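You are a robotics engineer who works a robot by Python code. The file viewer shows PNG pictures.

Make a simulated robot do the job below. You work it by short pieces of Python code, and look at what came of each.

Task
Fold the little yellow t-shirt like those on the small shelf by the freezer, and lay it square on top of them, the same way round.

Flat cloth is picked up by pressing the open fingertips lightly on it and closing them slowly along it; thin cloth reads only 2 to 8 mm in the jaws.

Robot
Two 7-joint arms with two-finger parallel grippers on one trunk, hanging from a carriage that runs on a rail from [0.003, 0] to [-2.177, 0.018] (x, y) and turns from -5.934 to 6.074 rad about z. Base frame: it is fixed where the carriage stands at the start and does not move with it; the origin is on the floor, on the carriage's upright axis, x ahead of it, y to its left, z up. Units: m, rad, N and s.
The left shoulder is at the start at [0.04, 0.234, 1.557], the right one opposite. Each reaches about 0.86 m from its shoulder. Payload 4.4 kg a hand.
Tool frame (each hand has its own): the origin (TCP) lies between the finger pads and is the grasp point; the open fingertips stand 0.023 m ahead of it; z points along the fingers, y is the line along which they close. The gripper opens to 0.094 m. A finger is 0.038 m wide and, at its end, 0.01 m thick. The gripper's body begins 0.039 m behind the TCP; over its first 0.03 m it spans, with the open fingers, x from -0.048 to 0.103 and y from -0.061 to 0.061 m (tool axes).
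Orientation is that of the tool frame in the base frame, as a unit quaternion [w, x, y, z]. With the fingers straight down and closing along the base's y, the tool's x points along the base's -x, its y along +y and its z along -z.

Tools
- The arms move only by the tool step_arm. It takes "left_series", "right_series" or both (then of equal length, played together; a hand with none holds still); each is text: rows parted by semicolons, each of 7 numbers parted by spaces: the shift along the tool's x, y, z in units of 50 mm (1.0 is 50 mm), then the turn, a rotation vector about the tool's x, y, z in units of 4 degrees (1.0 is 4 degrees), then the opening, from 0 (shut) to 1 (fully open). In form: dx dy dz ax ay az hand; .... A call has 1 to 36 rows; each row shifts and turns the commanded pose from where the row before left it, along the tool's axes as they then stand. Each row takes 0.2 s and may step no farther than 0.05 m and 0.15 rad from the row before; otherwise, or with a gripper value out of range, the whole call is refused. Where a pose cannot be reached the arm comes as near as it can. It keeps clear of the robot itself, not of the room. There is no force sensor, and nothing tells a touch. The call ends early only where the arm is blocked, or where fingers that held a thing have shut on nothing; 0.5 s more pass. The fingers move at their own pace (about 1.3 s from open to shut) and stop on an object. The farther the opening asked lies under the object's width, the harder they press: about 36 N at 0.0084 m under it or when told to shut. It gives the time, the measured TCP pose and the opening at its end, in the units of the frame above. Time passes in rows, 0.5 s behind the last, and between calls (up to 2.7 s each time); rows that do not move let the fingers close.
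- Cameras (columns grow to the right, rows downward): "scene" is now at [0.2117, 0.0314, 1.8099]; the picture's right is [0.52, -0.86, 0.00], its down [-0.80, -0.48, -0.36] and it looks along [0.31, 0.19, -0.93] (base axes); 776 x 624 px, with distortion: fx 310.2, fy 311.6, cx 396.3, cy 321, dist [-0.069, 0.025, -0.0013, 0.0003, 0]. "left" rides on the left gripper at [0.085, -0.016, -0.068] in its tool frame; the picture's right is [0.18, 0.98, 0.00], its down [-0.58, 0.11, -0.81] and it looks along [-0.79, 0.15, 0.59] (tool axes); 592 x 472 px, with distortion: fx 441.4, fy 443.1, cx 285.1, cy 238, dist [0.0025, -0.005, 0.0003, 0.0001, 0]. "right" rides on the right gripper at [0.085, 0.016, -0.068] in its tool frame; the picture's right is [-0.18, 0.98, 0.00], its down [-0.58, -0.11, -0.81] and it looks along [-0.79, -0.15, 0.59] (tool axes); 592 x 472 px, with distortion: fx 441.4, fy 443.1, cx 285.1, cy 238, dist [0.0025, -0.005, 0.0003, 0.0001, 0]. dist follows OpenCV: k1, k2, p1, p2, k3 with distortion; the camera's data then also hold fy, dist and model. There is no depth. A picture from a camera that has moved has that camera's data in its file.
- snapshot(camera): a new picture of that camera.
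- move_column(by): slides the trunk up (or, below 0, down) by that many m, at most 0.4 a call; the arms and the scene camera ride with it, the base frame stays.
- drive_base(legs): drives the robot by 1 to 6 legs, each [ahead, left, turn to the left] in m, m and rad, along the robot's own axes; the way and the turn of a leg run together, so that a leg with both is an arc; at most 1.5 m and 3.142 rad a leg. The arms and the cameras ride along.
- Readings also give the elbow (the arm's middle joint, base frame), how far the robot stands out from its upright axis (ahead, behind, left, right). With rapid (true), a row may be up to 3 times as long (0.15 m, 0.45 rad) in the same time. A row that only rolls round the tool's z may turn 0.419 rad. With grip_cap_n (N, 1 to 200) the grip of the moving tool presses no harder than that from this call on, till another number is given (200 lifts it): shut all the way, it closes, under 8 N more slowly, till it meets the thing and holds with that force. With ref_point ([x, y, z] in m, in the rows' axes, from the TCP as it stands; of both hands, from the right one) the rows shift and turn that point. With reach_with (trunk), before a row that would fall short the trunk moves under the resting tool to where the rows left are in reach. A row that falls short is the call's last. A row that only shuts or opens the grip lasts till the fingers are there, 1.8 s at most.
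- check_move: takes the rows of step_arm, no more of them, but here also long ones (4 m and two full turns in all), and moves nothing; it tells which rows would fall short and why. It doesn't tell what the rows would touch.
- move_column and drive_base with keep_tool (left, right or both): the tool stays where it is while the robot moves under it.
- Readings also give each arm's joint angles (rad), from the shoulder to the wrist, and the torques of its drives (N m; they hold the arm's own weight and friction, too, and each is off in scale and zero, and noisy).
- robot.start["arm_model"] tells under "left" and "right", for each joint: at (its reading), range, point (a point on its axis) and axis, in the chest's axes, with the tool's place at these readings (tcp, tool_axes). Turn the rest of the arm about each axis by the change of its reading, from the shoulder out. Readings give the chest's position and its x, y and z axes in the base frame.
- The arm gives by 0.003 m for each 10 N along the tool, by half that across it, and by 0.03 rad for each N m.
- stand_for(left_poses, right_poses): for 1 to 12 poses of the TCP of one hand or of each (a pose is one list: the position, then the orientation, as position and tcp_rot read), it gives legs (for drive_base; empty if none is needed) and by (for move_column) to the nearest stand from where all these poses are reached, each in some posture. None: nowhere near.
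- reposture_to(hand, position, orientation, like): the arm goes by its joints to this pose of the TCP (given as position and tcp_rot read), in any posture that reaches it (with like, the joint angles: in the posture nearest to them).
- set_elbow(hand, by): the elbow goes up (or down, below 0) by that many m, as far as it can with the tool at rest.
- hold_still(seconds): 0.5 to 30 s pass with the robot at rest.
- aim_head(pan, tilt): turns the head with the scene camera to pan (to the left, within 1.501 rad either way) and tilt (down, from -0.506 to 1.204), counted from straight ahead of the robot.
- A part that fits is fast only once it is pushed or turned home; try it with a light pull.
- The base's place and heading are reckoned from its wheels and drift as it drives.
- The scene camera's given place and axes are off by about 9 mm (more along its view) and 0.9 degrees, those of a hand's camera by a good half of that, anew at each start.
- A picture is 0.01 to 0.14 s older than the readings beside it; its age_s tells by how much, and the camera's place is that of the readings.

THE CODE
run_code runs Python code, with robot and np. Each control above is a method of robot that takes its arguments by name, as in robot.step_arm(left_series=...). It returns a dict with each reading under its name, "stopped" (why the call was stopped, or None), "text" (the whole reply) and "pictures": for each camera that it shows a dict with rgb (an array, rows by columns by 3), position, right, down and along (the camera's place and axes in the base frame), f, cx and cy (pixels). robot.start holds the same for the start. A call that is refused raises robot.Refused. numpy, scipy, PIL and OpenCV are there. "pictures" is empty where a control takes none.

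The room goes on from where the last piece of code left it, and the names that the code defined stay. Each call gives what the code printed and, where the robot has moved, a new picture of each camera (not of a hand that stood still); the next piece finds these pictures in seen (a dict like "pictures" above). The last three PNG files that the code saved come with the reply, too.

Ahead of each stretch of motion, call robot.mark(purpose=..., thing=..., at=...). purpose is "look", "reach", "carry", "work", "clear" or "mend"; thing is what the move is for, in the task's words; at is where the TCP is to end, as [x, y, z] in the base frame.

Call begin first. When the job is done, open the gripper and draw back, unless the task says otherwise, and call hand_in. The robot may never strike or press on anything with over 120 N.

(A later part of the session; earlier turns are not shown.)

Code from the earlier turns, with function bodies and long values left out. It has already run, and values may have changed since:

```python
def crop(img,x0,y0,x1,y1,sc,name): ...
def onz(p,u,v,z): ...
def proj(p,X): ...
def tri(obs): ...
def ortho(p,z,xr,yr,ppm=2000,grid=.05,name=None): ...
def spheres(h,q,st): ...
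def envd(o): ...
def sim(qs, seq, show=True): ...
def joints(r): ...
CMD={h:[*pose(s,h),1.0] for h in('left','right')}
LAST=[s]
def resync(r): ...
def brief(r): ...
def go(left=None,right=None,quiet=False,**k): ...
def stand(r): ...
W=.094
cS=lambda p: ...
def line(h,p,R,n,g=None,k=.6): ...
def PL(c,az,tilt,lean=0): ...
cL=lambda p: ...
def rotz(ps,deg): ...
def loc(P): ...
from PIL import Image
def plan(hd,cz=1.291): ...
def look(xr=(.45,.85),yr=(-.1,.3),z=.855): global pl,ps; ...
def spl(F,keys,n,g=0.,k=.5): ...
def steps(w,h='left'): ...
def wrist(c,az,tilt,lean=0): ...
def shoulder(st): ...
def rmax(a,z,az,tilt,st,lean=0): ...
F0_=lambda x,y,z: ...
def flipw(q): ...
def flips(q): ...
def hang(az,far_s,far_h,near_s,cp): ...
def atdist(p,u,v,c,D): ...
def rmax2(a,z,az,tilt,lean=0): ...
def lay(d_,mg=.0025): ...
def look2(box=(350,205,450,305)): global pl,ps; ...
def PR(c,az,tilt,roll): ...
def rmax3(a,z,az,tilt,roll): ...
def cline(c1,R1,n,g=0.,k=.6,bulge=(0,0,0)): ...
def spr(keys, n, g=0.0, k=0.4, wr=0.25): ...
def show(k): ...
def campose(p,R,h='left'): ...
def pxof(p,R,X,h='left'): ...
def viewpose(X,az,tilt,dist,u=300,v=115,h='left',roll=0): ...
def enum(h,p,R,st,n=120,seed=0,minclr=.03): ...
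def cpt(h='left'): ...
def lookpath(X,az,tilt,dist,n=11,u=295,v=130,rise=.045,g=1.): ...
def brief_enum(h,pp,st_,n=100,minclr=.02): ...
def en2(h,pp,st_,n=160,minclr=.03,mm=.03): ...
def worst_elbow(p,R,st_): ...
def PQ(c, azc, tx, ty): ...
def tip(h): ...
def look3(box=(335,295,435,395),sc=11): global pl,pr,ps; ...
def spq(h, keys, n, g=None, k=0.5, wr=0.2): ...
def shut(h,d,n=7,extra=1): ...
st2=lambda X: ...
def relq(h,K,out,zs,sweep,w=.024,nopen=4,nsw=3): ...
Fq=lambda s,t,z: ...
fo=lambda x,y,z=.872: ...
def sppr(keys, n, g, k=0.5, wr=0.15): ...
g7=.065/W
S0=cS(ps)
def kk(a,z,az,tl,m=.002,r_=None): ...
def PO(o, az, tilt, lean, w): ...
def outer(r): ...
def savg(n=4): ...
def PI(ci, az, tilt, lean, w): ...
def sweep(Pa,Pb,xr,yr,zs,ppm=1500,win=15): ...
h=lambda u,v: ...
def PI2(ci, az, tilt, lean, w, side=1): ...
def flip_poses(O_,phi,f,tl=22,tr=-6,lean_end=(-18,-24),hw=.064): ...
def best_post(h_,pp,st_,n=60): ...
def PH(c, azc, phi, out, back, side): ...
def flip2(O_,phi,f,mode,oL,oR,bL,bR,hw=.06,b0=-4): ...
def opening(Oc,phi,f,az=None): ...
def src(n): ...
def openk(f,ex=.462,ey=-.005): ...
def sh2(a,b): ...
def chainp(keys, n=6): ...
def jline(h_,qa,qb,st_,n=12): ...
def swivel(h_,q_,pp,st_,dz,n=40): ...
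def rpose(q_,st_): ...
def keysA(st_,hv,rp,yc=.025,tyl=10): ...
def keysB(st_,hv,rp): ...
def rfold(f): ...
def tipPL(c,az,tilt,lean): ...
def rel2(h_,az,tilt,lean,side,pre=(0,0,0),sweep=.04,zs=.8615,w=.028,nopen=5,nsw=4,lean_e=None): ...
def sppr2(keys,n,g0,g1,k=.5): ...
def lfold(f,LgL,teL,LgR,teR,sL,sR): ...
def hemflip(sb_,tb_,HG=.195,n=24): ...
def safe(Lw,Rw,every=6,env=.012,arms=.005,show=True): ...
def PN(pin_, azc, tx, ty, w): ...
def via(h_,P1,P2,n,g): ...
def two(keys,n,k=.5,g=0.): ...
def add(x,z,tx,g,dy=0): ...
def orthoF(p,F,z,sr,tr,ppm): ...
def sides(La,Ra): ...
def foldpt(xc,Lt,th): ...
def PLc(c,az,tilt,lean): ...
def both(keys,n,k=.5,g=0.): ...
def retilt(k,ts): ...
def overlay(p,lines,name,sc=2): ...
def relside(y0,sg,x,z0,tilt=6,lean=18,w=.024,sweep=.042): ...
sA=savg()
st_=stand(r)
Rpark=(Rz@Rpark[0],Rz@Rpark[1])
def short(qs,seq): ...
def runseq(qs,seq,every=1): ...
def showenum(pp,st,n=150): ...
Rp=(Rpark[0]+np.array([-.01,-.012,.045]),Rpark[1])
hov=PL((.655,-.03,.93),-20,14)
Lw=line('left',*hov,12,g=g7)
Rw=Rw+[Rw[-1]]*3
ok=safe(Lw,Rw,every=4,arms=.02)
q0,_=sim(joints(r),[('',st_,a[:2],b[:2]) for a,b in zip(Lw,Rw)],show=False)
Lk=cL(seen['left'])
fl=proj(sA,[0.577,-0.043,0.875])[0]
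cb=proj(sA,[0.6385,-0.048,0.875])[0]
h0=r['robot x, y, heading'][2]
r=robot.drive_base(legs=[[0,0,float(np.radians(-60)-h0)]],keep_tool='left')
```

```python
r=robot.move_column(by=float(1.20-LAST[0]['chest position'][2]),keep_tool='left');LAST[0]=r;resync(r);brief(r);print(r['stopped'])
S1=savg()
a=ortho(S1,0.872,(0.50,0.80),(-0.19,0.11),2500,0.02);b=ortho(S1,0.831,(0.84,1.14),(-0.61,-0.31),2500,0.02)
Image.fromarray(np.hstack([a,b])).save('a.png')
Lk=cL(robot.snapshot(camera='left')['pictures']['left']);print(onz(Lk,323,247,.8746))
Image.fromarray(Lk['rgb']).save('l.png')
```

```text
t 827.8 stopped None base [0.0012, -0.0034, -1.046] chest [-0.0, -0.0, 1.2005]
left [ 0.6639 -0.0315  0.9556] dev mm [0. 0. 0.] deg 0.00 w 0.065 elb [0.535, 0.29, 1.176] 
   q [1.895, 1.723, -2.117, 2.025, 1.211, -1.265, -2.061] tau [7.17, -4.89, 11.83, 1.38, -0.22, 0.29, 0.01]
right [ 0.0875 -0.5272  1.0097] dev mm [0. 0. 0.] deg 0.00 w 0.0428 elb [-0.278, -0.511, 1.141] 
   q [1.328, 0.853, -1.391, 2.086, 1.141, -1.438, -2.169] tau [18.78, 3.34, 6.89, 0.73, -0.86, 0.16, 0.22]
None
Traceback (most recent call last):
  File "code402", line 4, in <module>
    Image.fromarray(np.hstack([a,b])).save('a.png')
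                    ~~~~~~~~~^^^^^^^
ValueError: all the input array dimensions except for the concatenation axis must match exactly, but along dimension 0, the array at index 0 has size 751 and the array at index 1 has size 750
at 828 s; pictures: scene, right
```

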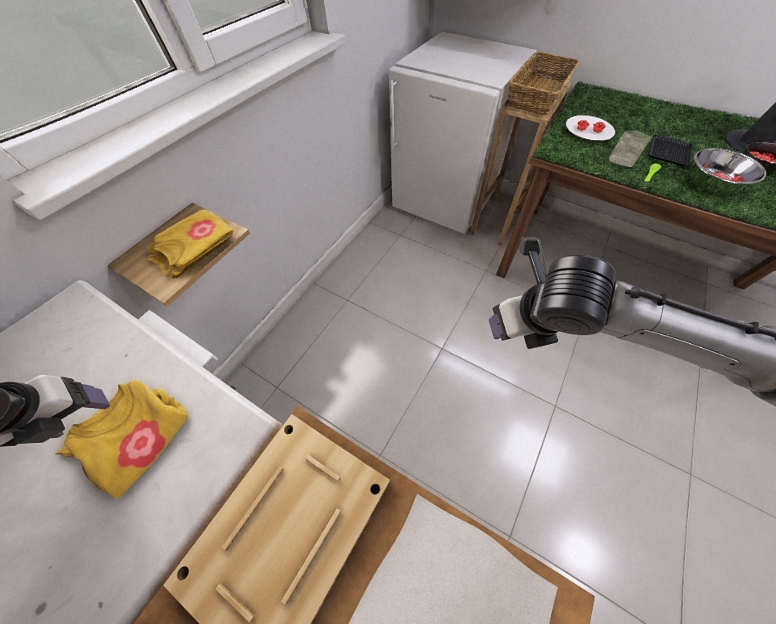

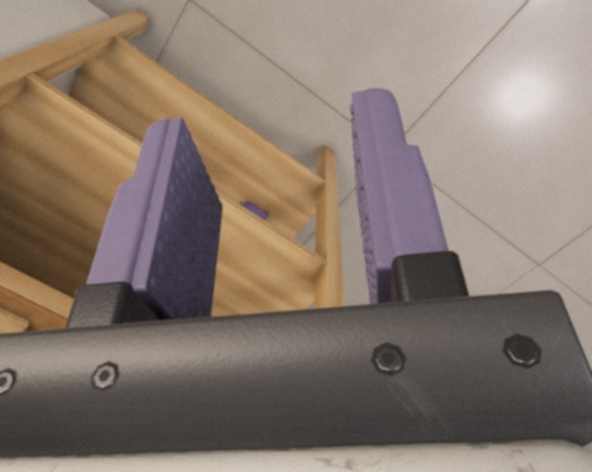

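```python
def hs(ims,name):
    n=min(i.shape[0] for i in ims);Image.fromarray(np.hstack([i[:n] for i in ims])).save(name)
hs([a,b],'a.png')
Lk=cL(robot.snapshot(camera='left')['pictures']['left']);print(onz(Lk,323,247,.8746))
Image.fromarray(Lk['rgb']).save('l.png')
crop(S1['rgb'],45,365,205,510,6,'c.png')
```

```text
[ 0.5768 -0.0388  0.8746]
at 828 s; pictures: a.png, l.png, c.png
```

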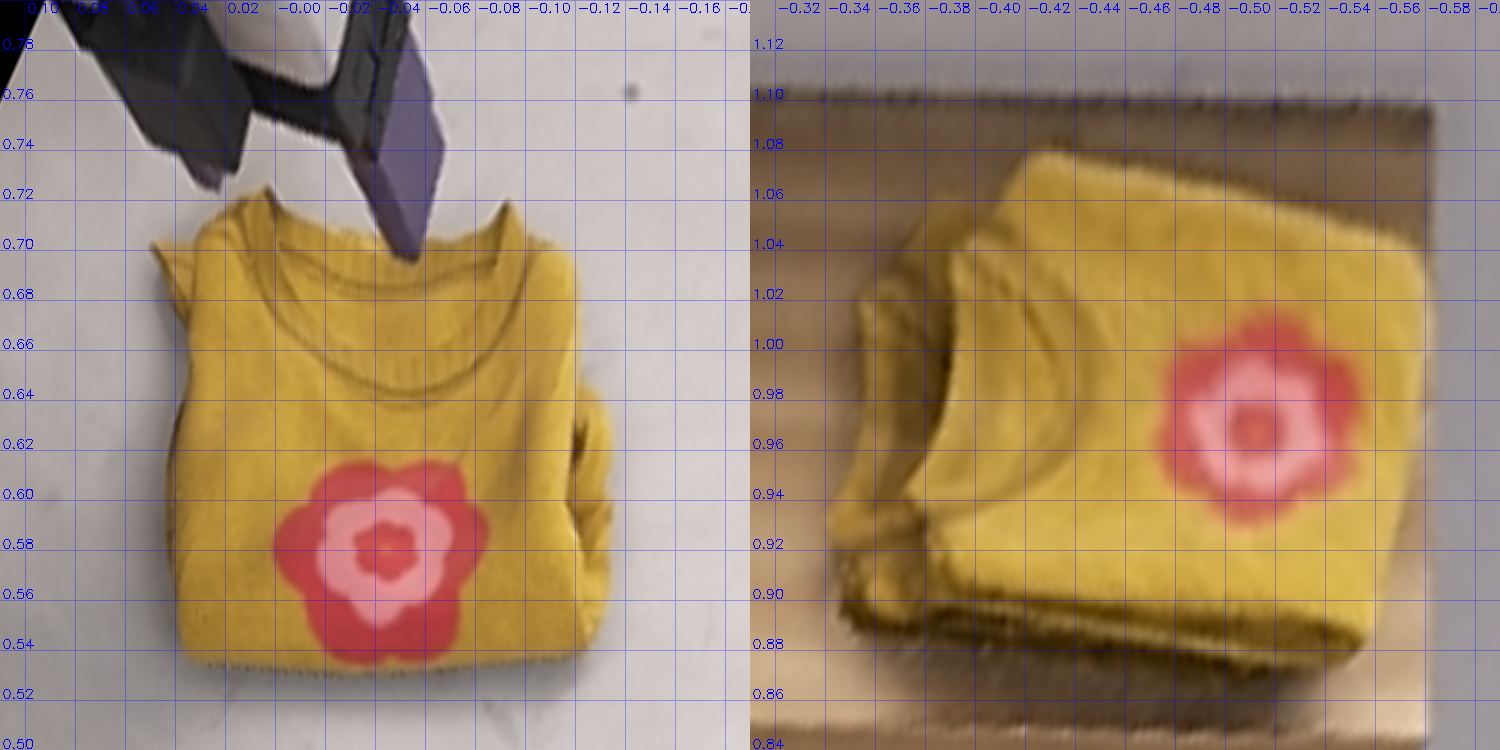

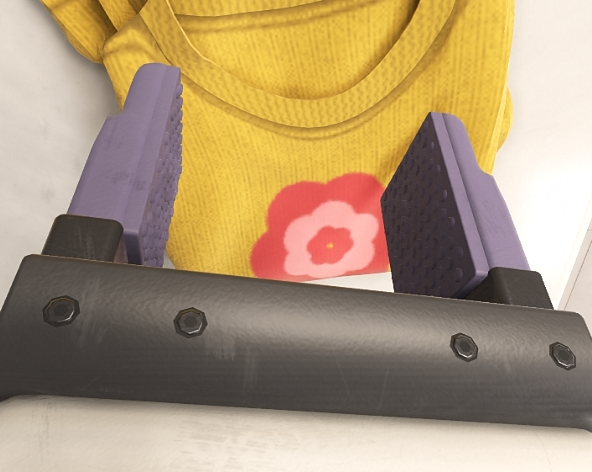

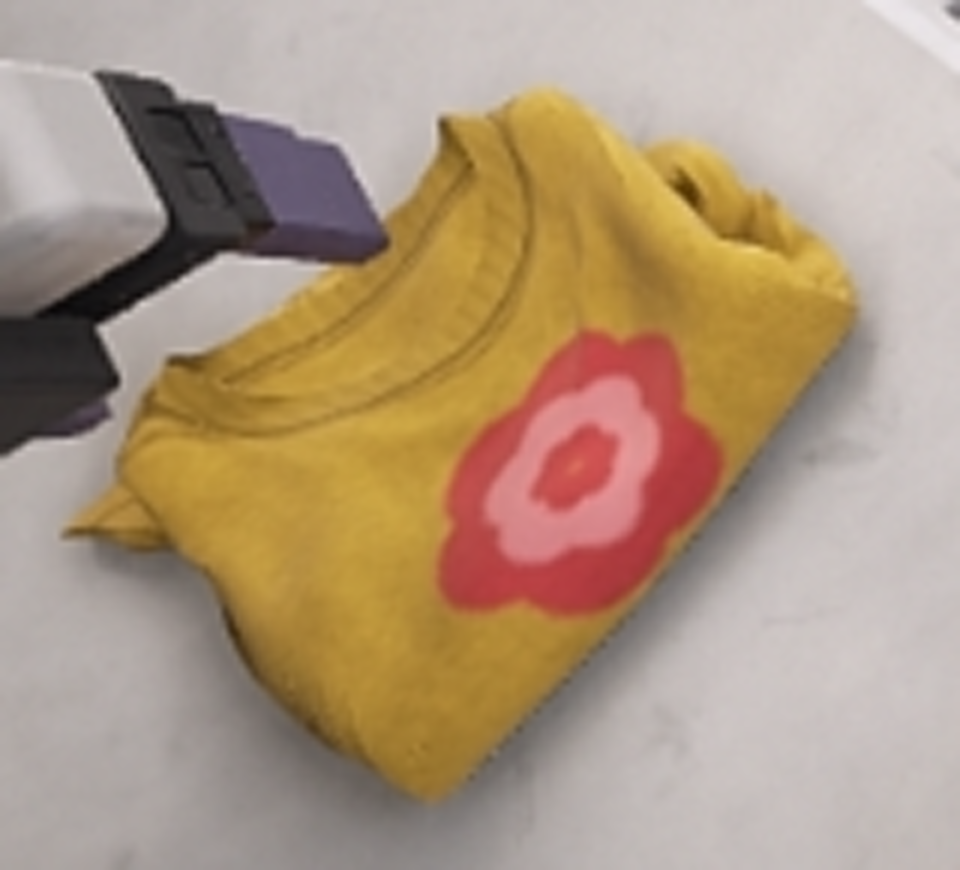

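```python
c0=cpt();print(c0)
zP=.8555;a0=-56
A=sppr([(*c0,-20,14,0),(.634,-.029,.908,a0+12,12,0),(.620,-.028,.882,a0,12,0),(.620,-.028,zP,a0,12,0)],10,g7)
A+=[A[-1]]
B=sppr([(.620,-.028,zP,a0,12,0),(.70,-.030,zP,a0+44,20,0),(.80,-.05,zP,a0+76,31,0),(.938,-.088,zP,a0+90,47,0)],27,g7)
ok=safe(A+B[:14],None,every=5)
if ok:
    robot.mark(purpose='carry',thing='little yellow t-shirt',at=[round(float(v),3) for v in B[-1][0]])
    go(A+B[:14])
    ps=robot.snapshot(camera='scene')['pictures']['scene'];crop(ps['rgb'],20,300,200,480,5,'c.png')
```

```text
[ 0.6518 -0.0273  0.9287]
0       err 0.000 0.000 arms 0.345 L wall 0.083 R table 0.218 elb [0.53 0.29 1.18] [-0.28 -0.51  1.14] [ 1.9  1.7 -2.1  2.   1.2 -1.3 -2.1] [ 1.3  0.9 -1.4  2.1  1.1 -1.4 -2.2]
5       err 0.000 0.000 arms 0.345 L wall 0.080 R table 0.218 elb [0.53 0.29 1.17] [-0.28 -0.51  1.14] [ 1.8  1.7 -2.2  2.1  1.3 -1.1 -2.6] [ 1.3  0.9 -1.4  2.1  1.1 -1.4 -2.2]
10      err 0.000 0.000 arms 0.345 L lid 0.062 R table 0.218 elb [0.54 0.28 1.18] [-0.28 -0.51  1.14] [ 1.8  1.7 -2.3  2.   1.2 -1.  -2.6] [ 1.3  0.9 -1.4  2.1  1.1 -1.4 -2.2]
15      err 0.000 0.000 arms 0.345 L lid 0.063 R table 0.218 elb [0.54 0.28 1.18] [-0.28 -0.51  1.14] [ 1.8  1.7 -2.3  2.   1.1 -1.  -2.3] [ 1.3  0.9 -1.4  2.1  1.1 -1.4 -2.2]
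20      err 0.000 0.000 arms 0.345 L lid 0.063 R table 0.218 elb [0.56 0.25 1.18] [-0.28 -0.51  1.14] [ 1.8  1.6 -2.3  1.8  1.  -1.  -1.8] [ 1.3  0.9 -1.4  2.1  1.1 -1.4 -2.2]
24      err 0.000 0.000 arms 0.345 L lid 0.061 R table 0.218 elb [0.58 0.19 1.2 ] [-0.28 -0.51  1.14] [ 1.8  1.4 -2.3  1.6  1.  -1.  -1.4] [ 1.3  0.9 -1.4  2.1  1.1 -1.4 -2.2]
worst [0.0002 0.    ] [0.3447 0.0608 0.2185]
check: every row is in reach
OK
t 833.3 stopped None base [0.0012, -0.0034, -1.046] chest [0.0003, 0.0001, 1.2005]
left [ 0.7761 -0.0426  0.8872] dev mm [-0.2 -1.2  2.5] deg 0.25 w 0.065 elb [0.58, 0.199, 1.188] 
   q [1.63, 1.435, -2.135, 1.623, 1.002, -1.08, -1.408] tau [11.0, -0.45, 8.5, -0.35, -0.16, -0.1, -0.05]
right [ 0.0878 -0.527   1.0093] dev mm [ 0.3  0.2 -0.4] deg 0.00 w 0.0428 elb [-0.278, -0.511, 1.141] 
   q [1.328, 0.853, -1.391, 2.086, 1.141, -1.438, -2.169] tau [19.4, 3.78, 7.07, 0.96, -0.72, 0.06, 0.12]
at 833 s; pictures: scene, left, c.png
```

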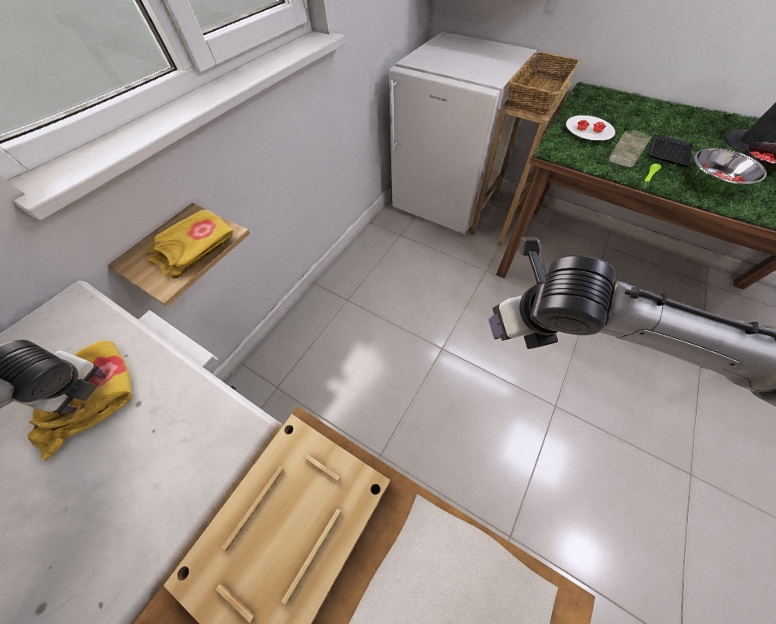

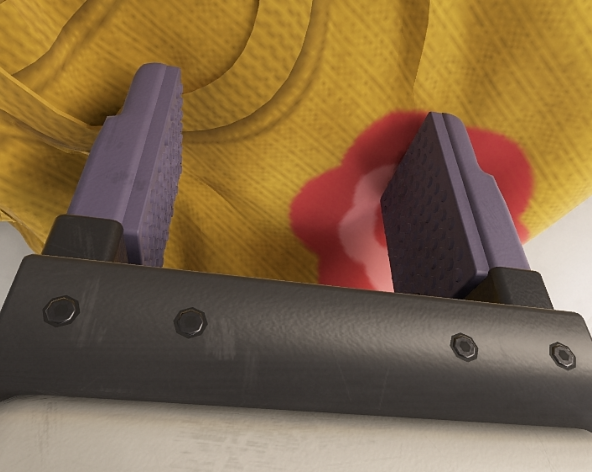

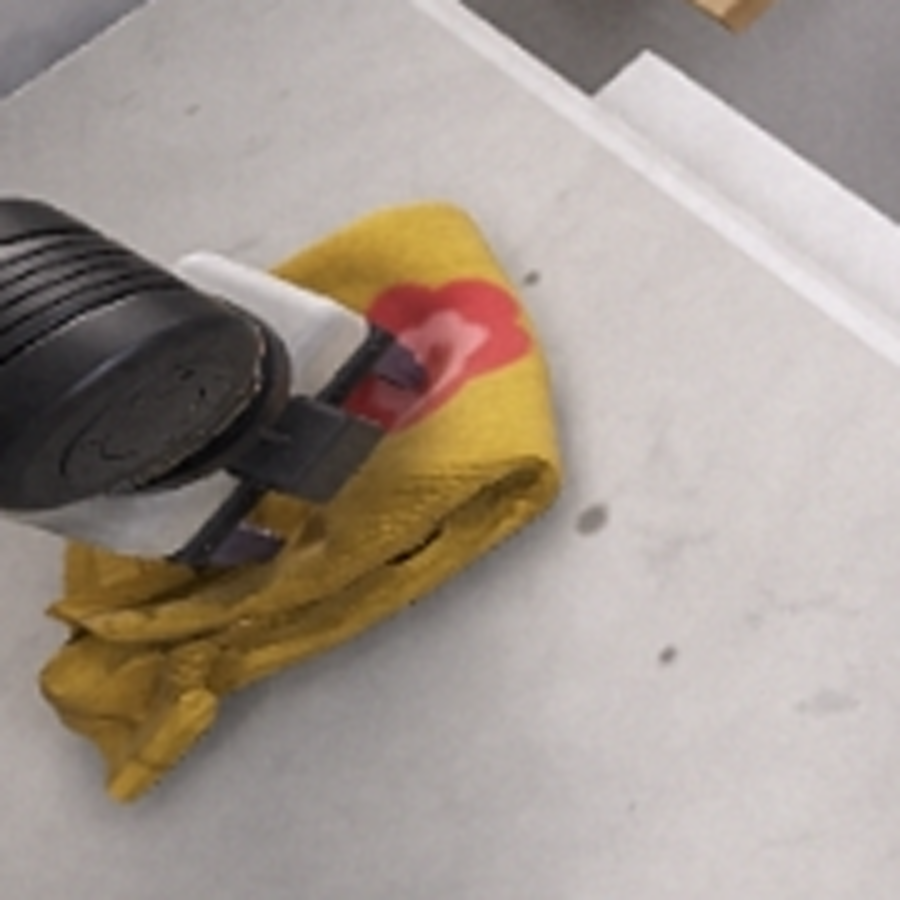

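```python
B2=[(p+np.array([0,0,.002]),R,g) for p,R,g in B[14:]]
if safe(B2,None,every=4):
    go(B2)
    ps=robot.snapshot(camera='scene')['pictures']['scene'];crop(ps['rgb'],0,270,160,430,6,'c.png')
    ortho(cS(ps),0.868,(0.80,1.10),(-0.24,0.06),2500,0.02,'a.png')
```

```text
0       err 0.000 0.000 arms 0.345 L lid 0.062 R table 0.218 elb [0.58 0.18 1.19] [-0.28 -0.51  1.14] [ 1.6  1.4 -2.1  1.5  1.  -1.1 -1.3] [ 1.3  0.9 -1.4  2.1  1.1 -1.4 -2.2]
4       err 0.000 0.000 arms 0.345 L lid 0.058 R table 0.218 elb [0.6  0.12 1.18] [-0.28 -0.51  1.14] [ 1.6  1.2 -2.1  1.3  1.  -1.1 -1.3] [ 1.3  0.9 -1.4  2.1  1.1 -1.4 -2.2]
8       err 0.000 0.000 arms 0.345 L lid 0.054 R table 0.218 elb [0.6  0.05 1.16] [-0.28 -0.51  1.14] [ 1.5  1.  -2.1  0.9  1.1 -1.1 -1.3] [ 1.3  0.9 -1.4  2.1  1.1 -1.4 -2.2]
12      err 0.000 0.000 arms 0.345 L lid 0.051 R table 0.218 elb [0.58 0.   1.13] [-0.28 -0.51  1.14] [ 1.4  0.9 -2.1  0.6  1.2 -1.  -1.4] [ 1.3  0.9 -1.4  2.1  1.1 -1.4 -2.2]
worst [0.0001 0.    ] [0.3447 0.051  0.2185]
check: every row is in reach
OK
t 836.8 stopped None base [0.0012, -0.0034, -1.046] chest [0.0003, 0.0001, 1.2005]
left [ 0.9353 -0.0902  0.8881] dev mm [ 0.5 -0.   1. ] deg 0.35 w 0.065 elb [0.583, 0.003, 1.13] 
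   q [1.353, 0.885, -2.066, 0.579, 1.134, -1.031, -1.414] tau [23.35, 2.44, 4.59, -4.52, -0.2, 0.18, -0.08]
right [ 0.0878 -0.527   1.0093] dev mm [ 0.3  0.2 -0.4] deg 0.00 w 0.0428 elb [-0.278, -0.511, 1.141] 
   q [1.328, 0.853, -1.391, 2.086, 1.14, -1.438, -2.169] tau [19.32, 3.68, 7.0, 0.63, -0.81, 0.07, 0.19]
at 837 s; pictures: scene, left, c.png, a.png
```

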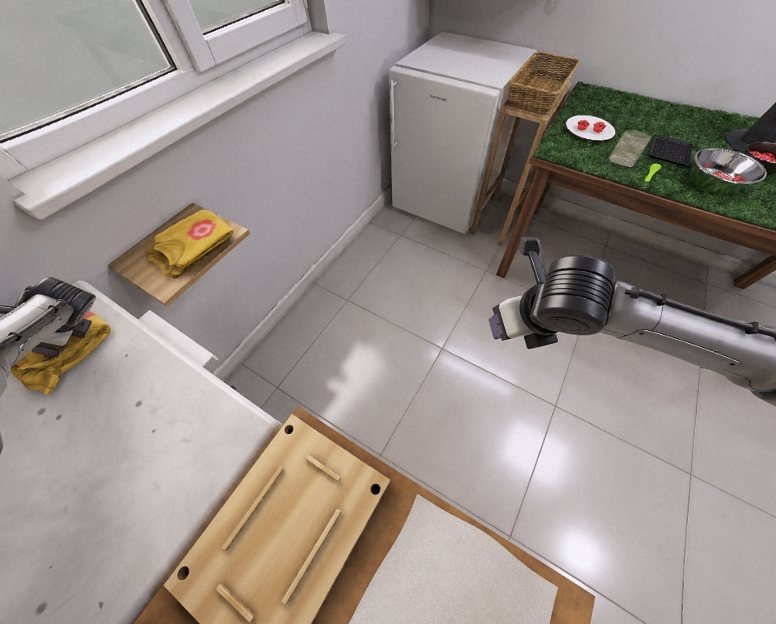

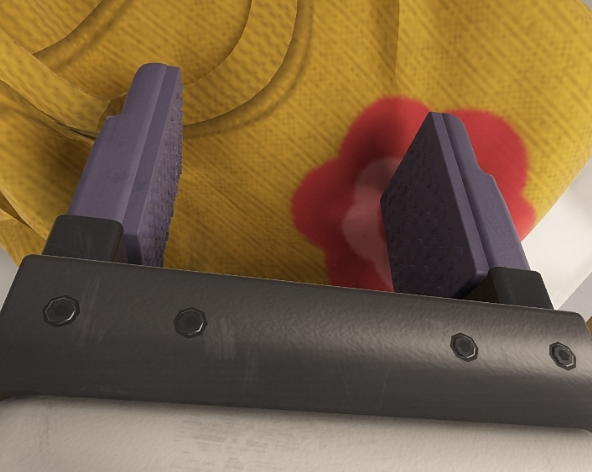

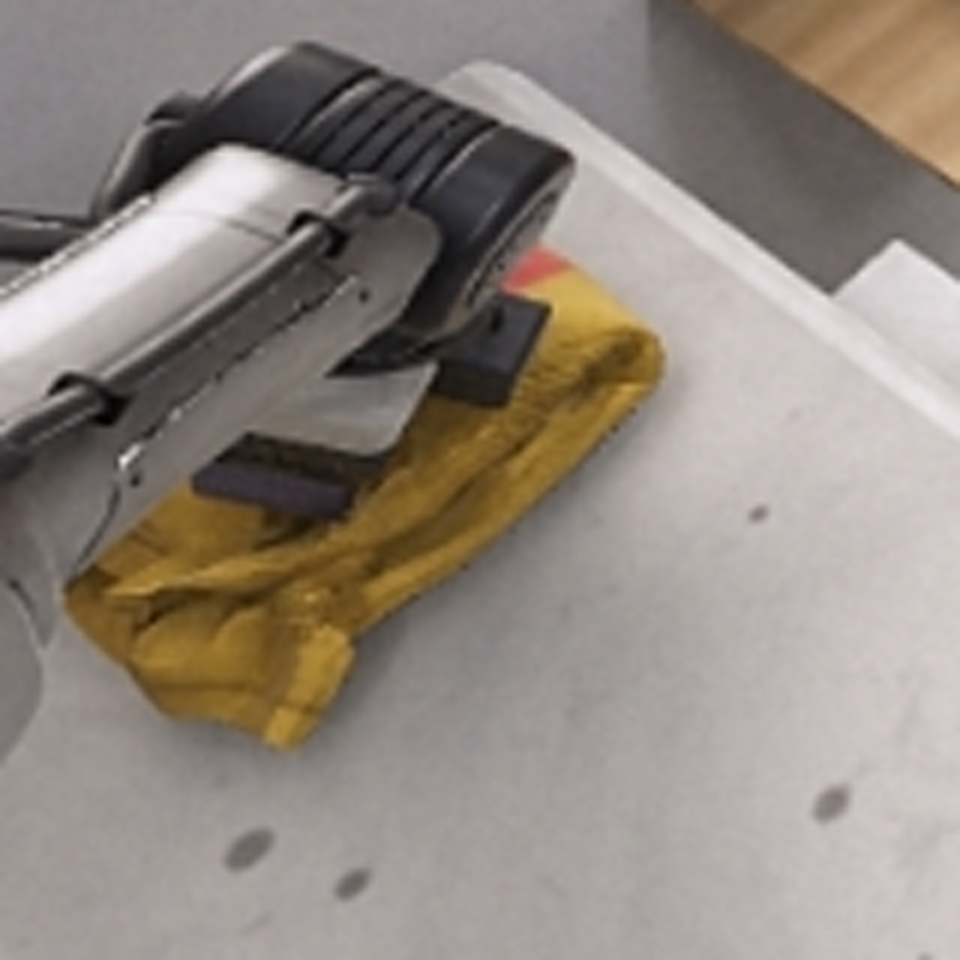

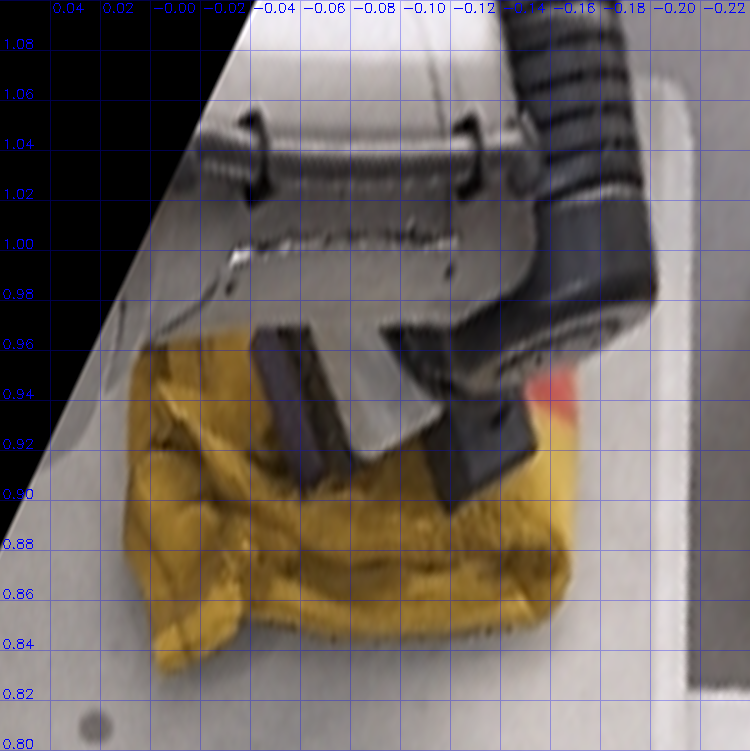

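```python
c0=cpt();print(c0)
pv,Rv=viewpose([.935,-.085,.868],0,58,.30,u=285,v=135);cv_=pv+Rv@np.array([-.019,0,.023]);print(pv,cv_)
U=sppr([(*c0,34,47,0),(c0[0]-.003,c0[1],.885,32,47,0),(.905,-.095,.95,18,52,0),(*cv_,0,58,0)],11,g7)
safe(U,None,every=3)
r=LAST[0];q,_=sim(joints(r),[('',stand(r),a[:2],None) for a in U],show=False)
up=U[-1][:2]
q=runseq(q,[('%d'%h_,(h_,1.2),up,None) for h_ in np.linspace(-60,-105,10)]+[('z%.2f'%z,(-105,z),up,None) for z in np.linspace(1.2,1.087,4)],every=2)
T=sppr([(*cv_,0,58,0),(.92,-.28,.95,-8,62,0),(.965,-.43,.88,-15,66,0),(.965,-.44,.836,-15,66,0)],12,g7)
q=runseq(q,[('T%d'%i,(-105,1.087),a[:2],None) for i,a in enumerate(T)],every=2)
```

```text
[ 0.938  -0.088   0.8575]
[ 0.856  -0.0646  1.0432] [ 0.8655 -0.0646  1.0149]
0       err 0.000 0.000 arms 0.345 L lid 0.061 R table 0.218 elb [0.59 0.01 1.14] [-0.28 -0.51  1.14] [ 1.4  0.9 -2.1  0.6  1.1 -1.  -1.4] [ 1.3  0.9 -1.4  2.1  1.1 -1.4 -2.2]
3       err 0.000 0.000 arms 0.345 L lid 0.107 R table 0.218 elb [0.6  0.06 1.18] [-0.28 -0.51  1.14] [ 1.6  1.1 -2.1  1.   1.  -1.1 -1.4] [ 1.3  0.9 -1.4  2.1  1.1 -1.4 -2.2]
6       err 0.000 0.000 arms 0.345 L lid 0.156 R table 0.218 elb [0.6  0.13 1.21] [-0.28 -0.51  1.14] [ 1.8  1.2 -2.2  1.4  0.7 -1.2 -1.4] [ 1.3  0.9 -1.4  2.1  1.1 -1.4 -2.2]
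9       err 0.000 0.000 arms 0.345 L wall 0.172 R table 0.218 elb [0.58 0.2  1.21] [-0.28 -0.51  1.14] [ 1.9  1.4 -2.2  1.6  0.5 -1.1 -1.5] [ 1.3  0.9 -1.4  2.1  1.1 -1.4 -2.2]
10      err 0.000 0.000 arms 0.345 L wall 0.156 R table 0.218 elb [0.57 0.22 1.2 ] [-0.28 -0.51  1.14] [ 1.9  1.5 -2.1  1.6  0.5 -1.1 -1.6] [ 1.3  0.9 -1.4  2.1  1.1 -1.4 -2.2]
worst [0.0001 0.    ] [0.3447 0.0611 0.2185]
check: every row is in reach
OK
-60    e0.000 wall 0.156 Renv 0.218 [0.57 0.22 1.2 ] [ 1.92  1.49 -2.15  1.65  0.52 -1.13 -1.57]
-70    e0.000 wall 0.154 Renv 0.211 [0.56 0.22 1.16] [ 1.98  1.82 -2.07  1.74  0.46 -1.18 -1.72]
-80    e0.000 pegs 0.137 Renv 0.201 [0.54 0.21 1.12] [ 1.97  2.12 -1.92  1.78  0.43 -1.19 -1.87]
-90    e0.000 pegs 0.129 Renv 0.184 [0.52 0.19 1.11] [ 1.91  2.37 -1.78  1.78  0.44 -1.14 -1.97]
-100   e0.000 pegs 0.196 Renv 0.179 [0.51 0.17 1.22] [ 1.48  2.55 -1.8   1.74  0.52 -0.88 -1.65]
z1.20  e0.000 lid 0.198 Renv 0.179 [0.51 0.1  1.33] [ 1.09  2.54 -1.97  1.71  0.44 -0.63 -1.15]
z1.12  e0.000 table 0.163 Renv 0.103 [0.49 0.03 1.35] [ 0.67  2.55 -1.93  1.73  0.45 -0.43 -0.83]
z1.09  e0.000 table 0.125 Renv 0.066 [ 0.48 -0.03  1.35] [ 0.45  2.55 -1.94  1.72  0.25 -0.3  -0.46]
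T0     e0.000 table 0.125 Renv 0.066 [ 0.48 -0.04  1.34] [ 0.42  2.51 -1.91  1.71  0.27 -0.32 -0.45]
T2     e0.000 table 0.125 Renv 0.066 [ 0.5  -0.08  1.33] [ 0.33  2.4  -1.81  1.65  0.33 -0.35 -0.44]
T4     e0.000 table 0.125 Renv 0.066 [ 0.53 -0.14  1.3 ] [ 0.19  2.26 -1.66  1.52  0.42 -0.38 -0.45]
T6     e0.000 table 0.125 Renv 0.066 [ 0.54 -0.19  1.24] [-0.    2.08 -1.45  1.3   0.53 -0.37 -0.53]
T8     e0.000 table 0.125 Renv 0.066 [ 0.56 -0.23  1.17] [-0.31  1.88 -1.09  0.95  0.72 -0.31 -0.77]
T10    e0.000 table 0.125 Renv 0.066 [ 0.57 -0.23  1.1 ] [-0.51  1.7  -0.65  0.74  0.8  -0.36 -1.1 ]
T11    e0.000 table 0.114 Renv 0.066 [ 0.57 -0.21  1.06] [-0.47  1.56 -0.36  0.66  0.68 -0.43 -1.33]
at 837 s; pictures: scene
```

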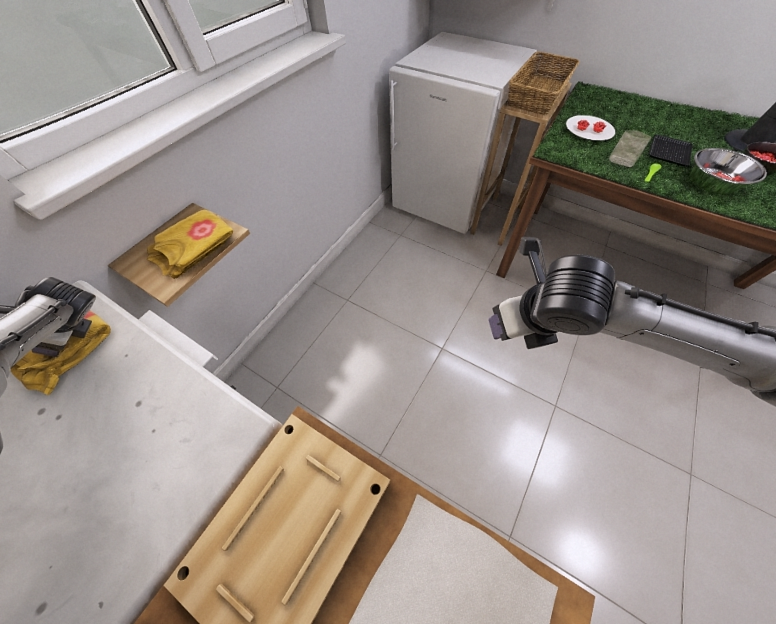

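```python
robot.mark(purpose='clear',thing='little yellow t-shirt',at=[round(float(v),3) for v in U[-1][0]])
go(U)
pl=robot.snapshot(camera='left')['pictures']['left'];Image.fromarray(pl['rgb']).resize((1184,944)).save('l.png')
LK=cL(pl);S2=savg()
a=ortho(LK,0.87,(0.80,1.08),(-0.22,0.06),2600,0.02);b=ortho(S2,0.87,(0.80,1.08),(-0.22,0.06),2600,0.02);hs([a,b],'a.png')
crop(S2['rgb'],0,280,140,420,7,'c.png')
```

```text
t 839.4 stopped None base [0.0012, -0.0034, -1.046] chest [-0.0, -0.0001, 1.2001]
left [ 0.8555 -0.0649  1.0427] dev mm [-0.5 -0.3 -0.5] deg 0.16 w 0.065 elb [0.573, 0.219, 1.202] 
   q [1.906, 1.494, -2.135, 1.653, 0.52, -1.136, -1.569] tau [15.0, -4.73, 13.2, -0.12, -0.61, -0.06, -0.05]
right [ 0.0874 -0.5273  1.0094] dev mm [-0.1 -0.1 -0.3] deg 0.00 w 0.0428 elb [-0.278, -0.511, 1.141] 
   q [1.328, 0.853, -1.391, 2.086, 1.141, -1.438, -2.169] tau [19.26, 3.74, 7.0, 1.08, -0.8, 0.11, 0.21]
at 839 s; pictures: scene, left, l.png, a.png, c.png
```

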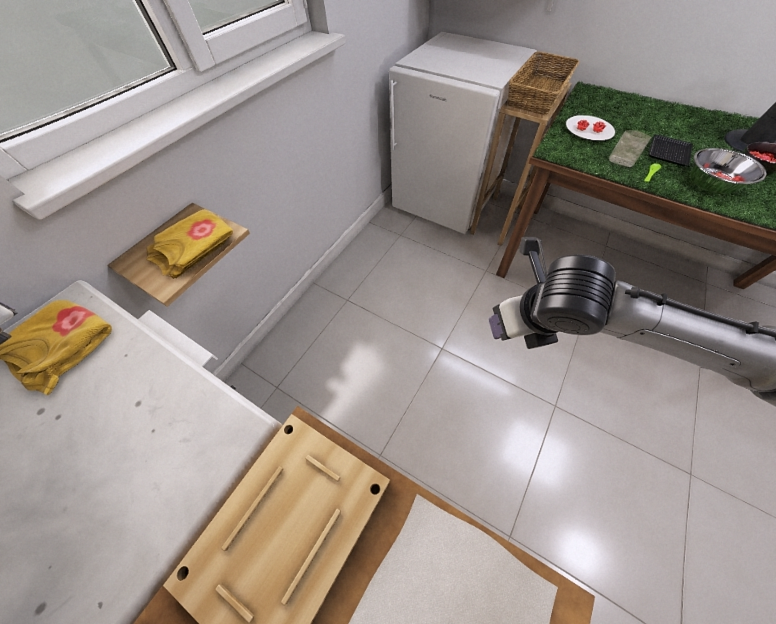

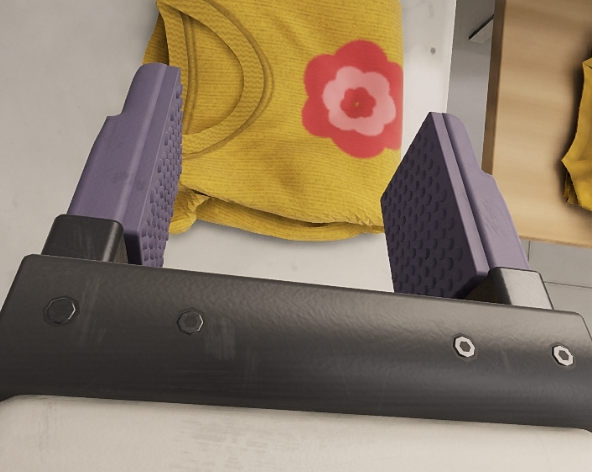

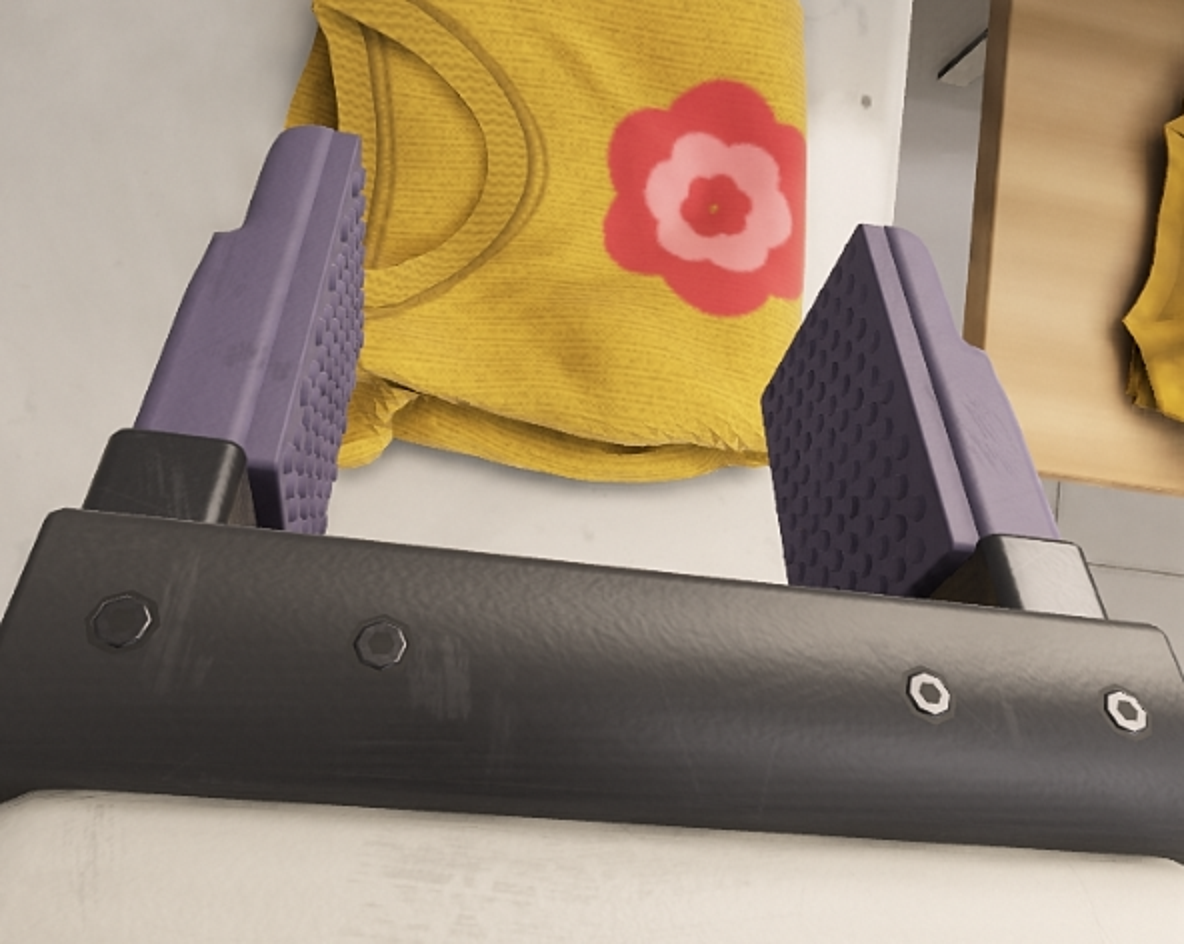

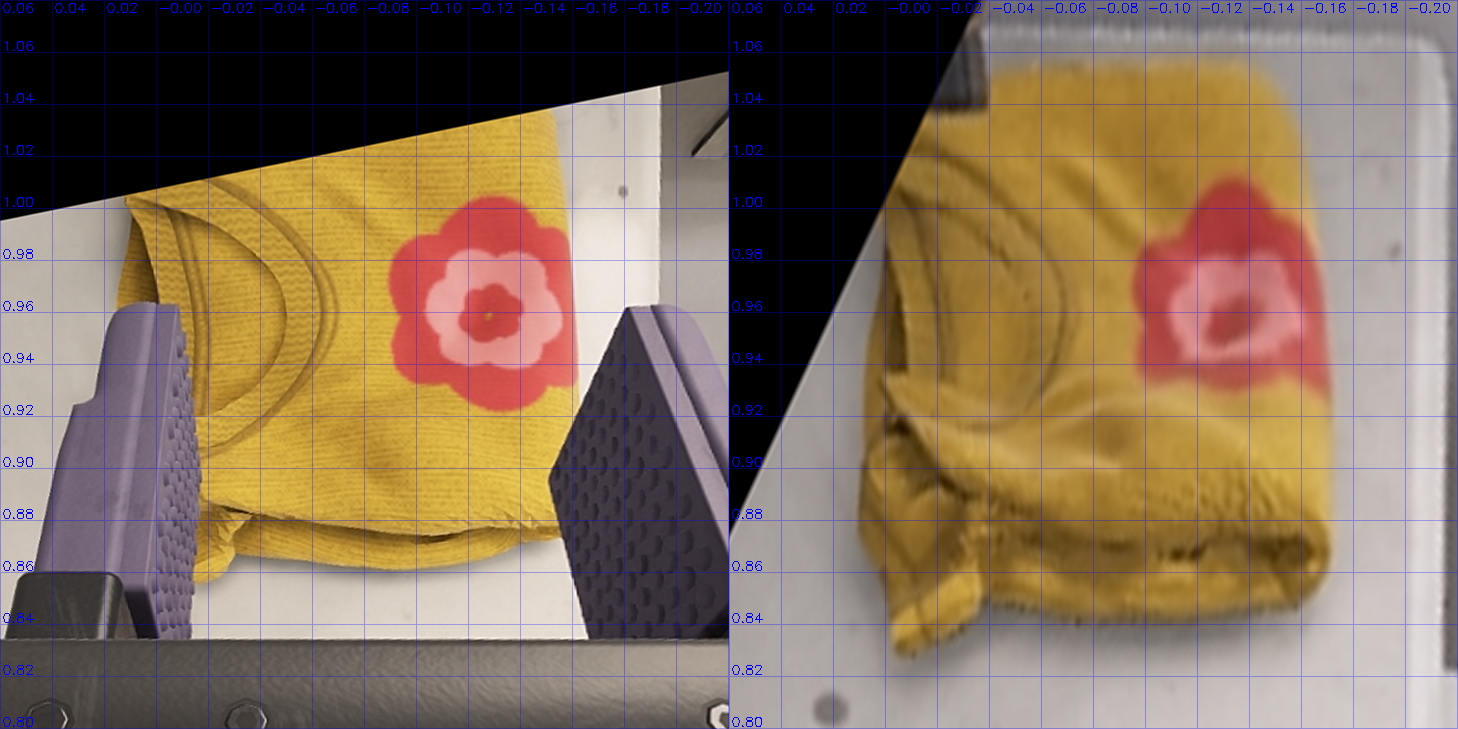

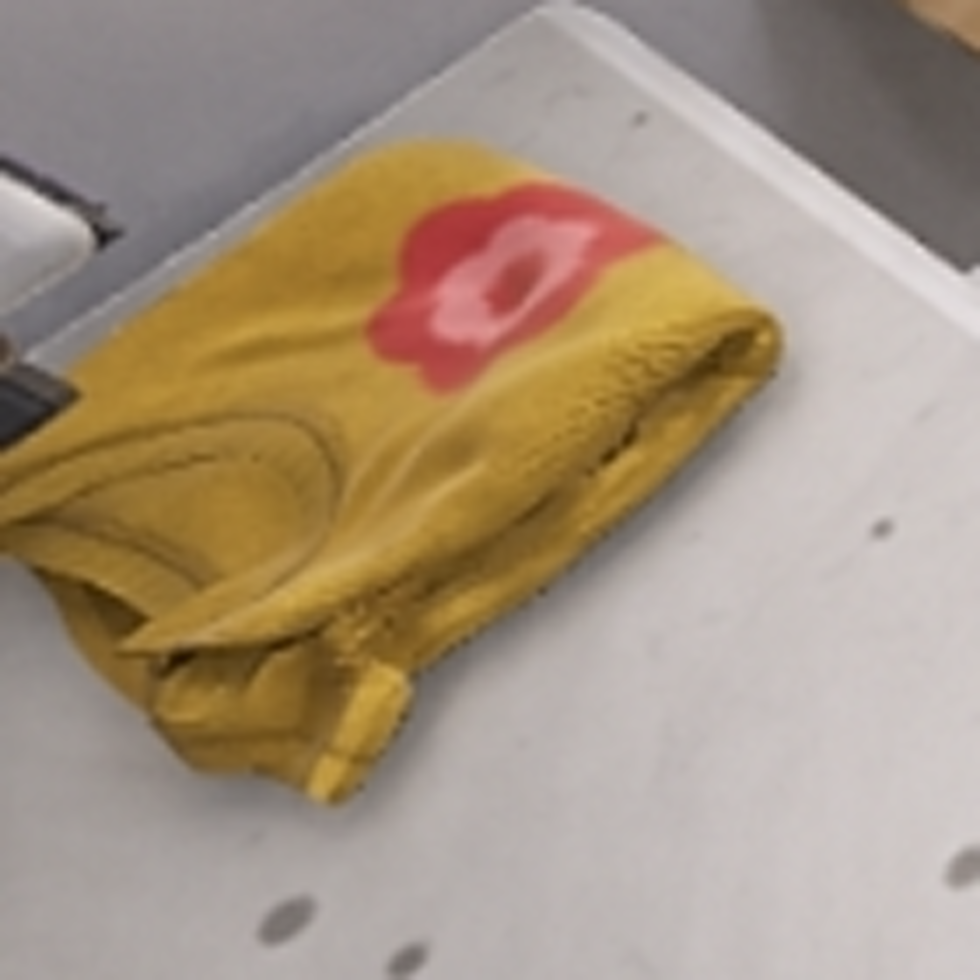

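```python
robot.mark(purpose='mend',thing='shirts on the small shelf',at=[0.965,-0.44,0.87])
h0=LAST[0]['robot x, y, heading'][2]
r=robot.drive_base(legs=[[0,0,float(np.radians(-83)-h0)]],keep_tool='left');LAST[0]=r;resync(r);brief(r);print(r['stopped'])
if not r['stopped']:
    h0=r['robot x, y, heading'][2]
    r=robot.drive_base(legs=[[0,0,float(np.radians(-105)-h0)]]);LAST[0]=r;resync(r);brief(r);print(r['stopped'])
    q=joints(r);st=stand(r)
    q=runseq(q,[('z%.2f'%z,(st[0],z),tuple(CMD['left'][:2]),None) for z in np.linspace(st[1],1.087,4)])
    print(envd(spheres('left',joints(r)['left'],(st[0],1.087))))
```

```text
t 843.2 stopped None base [0.002, -0.0026, -1.45] chest [-0.0001, 0.0001, 1.2002]
left [ 0.8557 -0.0632  1.0426] dev mm [0. 0. 0.] deg 0.00 w 0.065 elb [0.535, 0.208, 1.131] 
   q [1.888, 2.19, -1.861, 1.785, 0.445, -1.154, -1.866] tau [-4.88, -4.88, 13.12, 2.52, -0.6, 0.36, -0.06]
right [-0.1256 -0.5196  1.0094] dev mm [0. 0. 0.] deg 0.00 w 0.0428 elb [-0.4561, -0.361, 1.141] 
   q [1.328, 0.853, -1.391, 2.086, 1.141, -1.438, -2.171] tau [19.2, 3.35, 6.68, 0.66, -0.78, 0.09, 0.26]
None
t 844.9 stopped None base [0.0025, -0.0009, -1.83] chest [0.0002, 0.0001, 1.2002]
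left [ 0.7711 -0.377   1.0427] dev mm [0. 0. 0.] deg 0.00 w 0.065 elb [0.574, -0.006, 1.131] 
   q [1.888, 2.19, -1.862, 1.785, 0.445, -1.155, -1.866] tau [-4.63, -4.93, 13.31, 2.29, -0.45, 0.38, -0.06]
right [-0.3093 -0.4356  1.0092] dev mm [0. 0. 0.] deg 0.00 w 0.0428 elb [-0.557, -0.166, 1.141] 
   q [1.328, 0.853, -1.389, 2.086, 1.141, -1.438, -2.171] tau [19.93, 3.15, 6.81, 0.58, -0.79, -0.02, 0.25]
None
z1.20  e0.000 table 0.202 Renv 0.179 [ 0.57 -0.01  1.13] [ 1.89  2.19 -1.86  1.79  0.44 -1.15 -1.87]
z1.16  e0.000 table 0.171 Renv 0.141 [ 0.58 -0.01  1.1 ] [ 1.86  2.18 -1.75  1.8   0.51 -1.21 -1.94]
z1.12  e0.000 table 0.139 Renv 0.103 [ 0.58 -0.01  1.07] [ 1.84  2.17 -1.64  1.81  0.56 -1.27 -2.01]
z1.09  e0.000 table 0.107 Renv 0.066 [ 0.58 -0.02  1.04] [ 1.83  2.15 -1.54  1.8   0.61 -1.33 -2.08]
{'wall': np.float64(0.38188807386852014), 'poster': np.float64(0.33042028056524486), 'pegs': np.float64(0.1456679895075182), 'table': np.float64(0.09314516149530405), 'lid': np.float64(0.1113378122027387)}
at 845 s; pictures: scene, right, left
```

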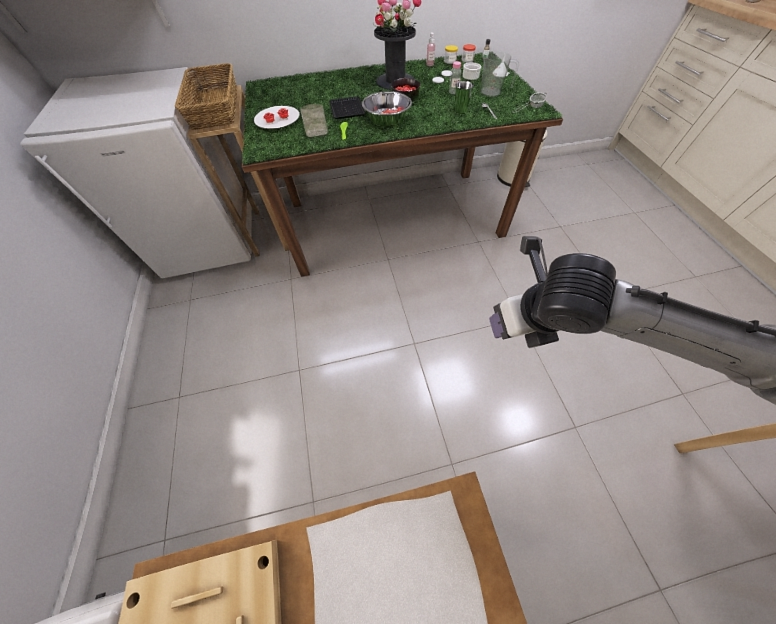

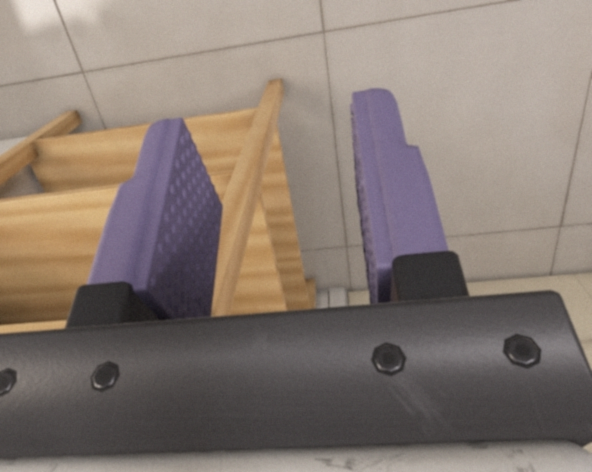

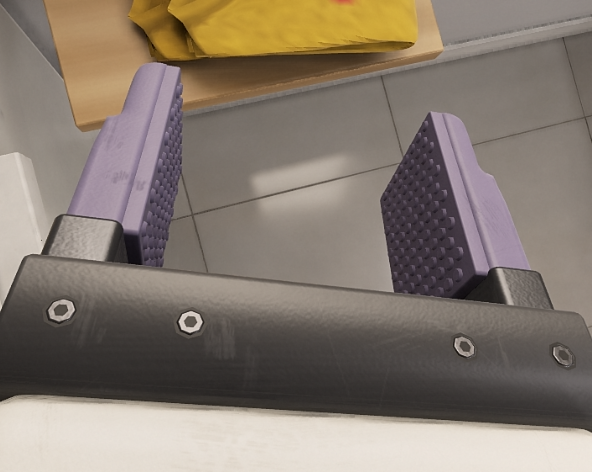

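```python
r=robot.move_column(by=float(1.087-LAST[0]['chest position'][2]),keep_tool='left');LAST[0]=r;resync(r);brief(r);print(r['stopped'])
r=robot.aim_head(pan=1.49,tilt=0.7);LAST[0]=r
st=stand(r);print(st)
S3=savg();print(S3['position'],S0['position'])
a=ortho(S0,0.831,(0.84,1.16),(-0.62,-0.28),2200,0.02);b=ortho(S3,0.831,(0.84,1.16),(-0.62,-0.28),2200,0.02);hs([a,b],'a.png')
```

```text
t 847.2 stopped None base [0.0025, -0.0009, -1.83] chest [-0.0, 0.0, 1.0875]
left [ 0.7704 -0.3776  1.0431] dev mm [0. 0. 0.] deg 0.00 w 0.065 elb [0.58, -0.017, 1.042] 
   q [1.834, 2.147, -1.538, 1.799, 0.611, -1.335, -2.079] tau [-4.14, -4.43, 12.33, 2.0, -0.61, 0.62, -0.01]
right [-0.31   -0.4359  0.8965] dev mm [0. 0. 0.] deg 0.00 w 0.0428 elb [-0.557, -0.166, 1.028] 
   q [1.328, 0.853, -1.389, 2.084, 1.14, -1.438, -2.171] tau [18.87, 3.39, 6.49, 0.24, -0.82, 0.17, 0.19]
None
(np.float64(-104.85127650894066), 1.0876)
[ 0.0578 -0.1925  1.3749] [ 0.0566 -0.1932  1.374 ]
at 849 s; pictures: scene, right, a.png
```

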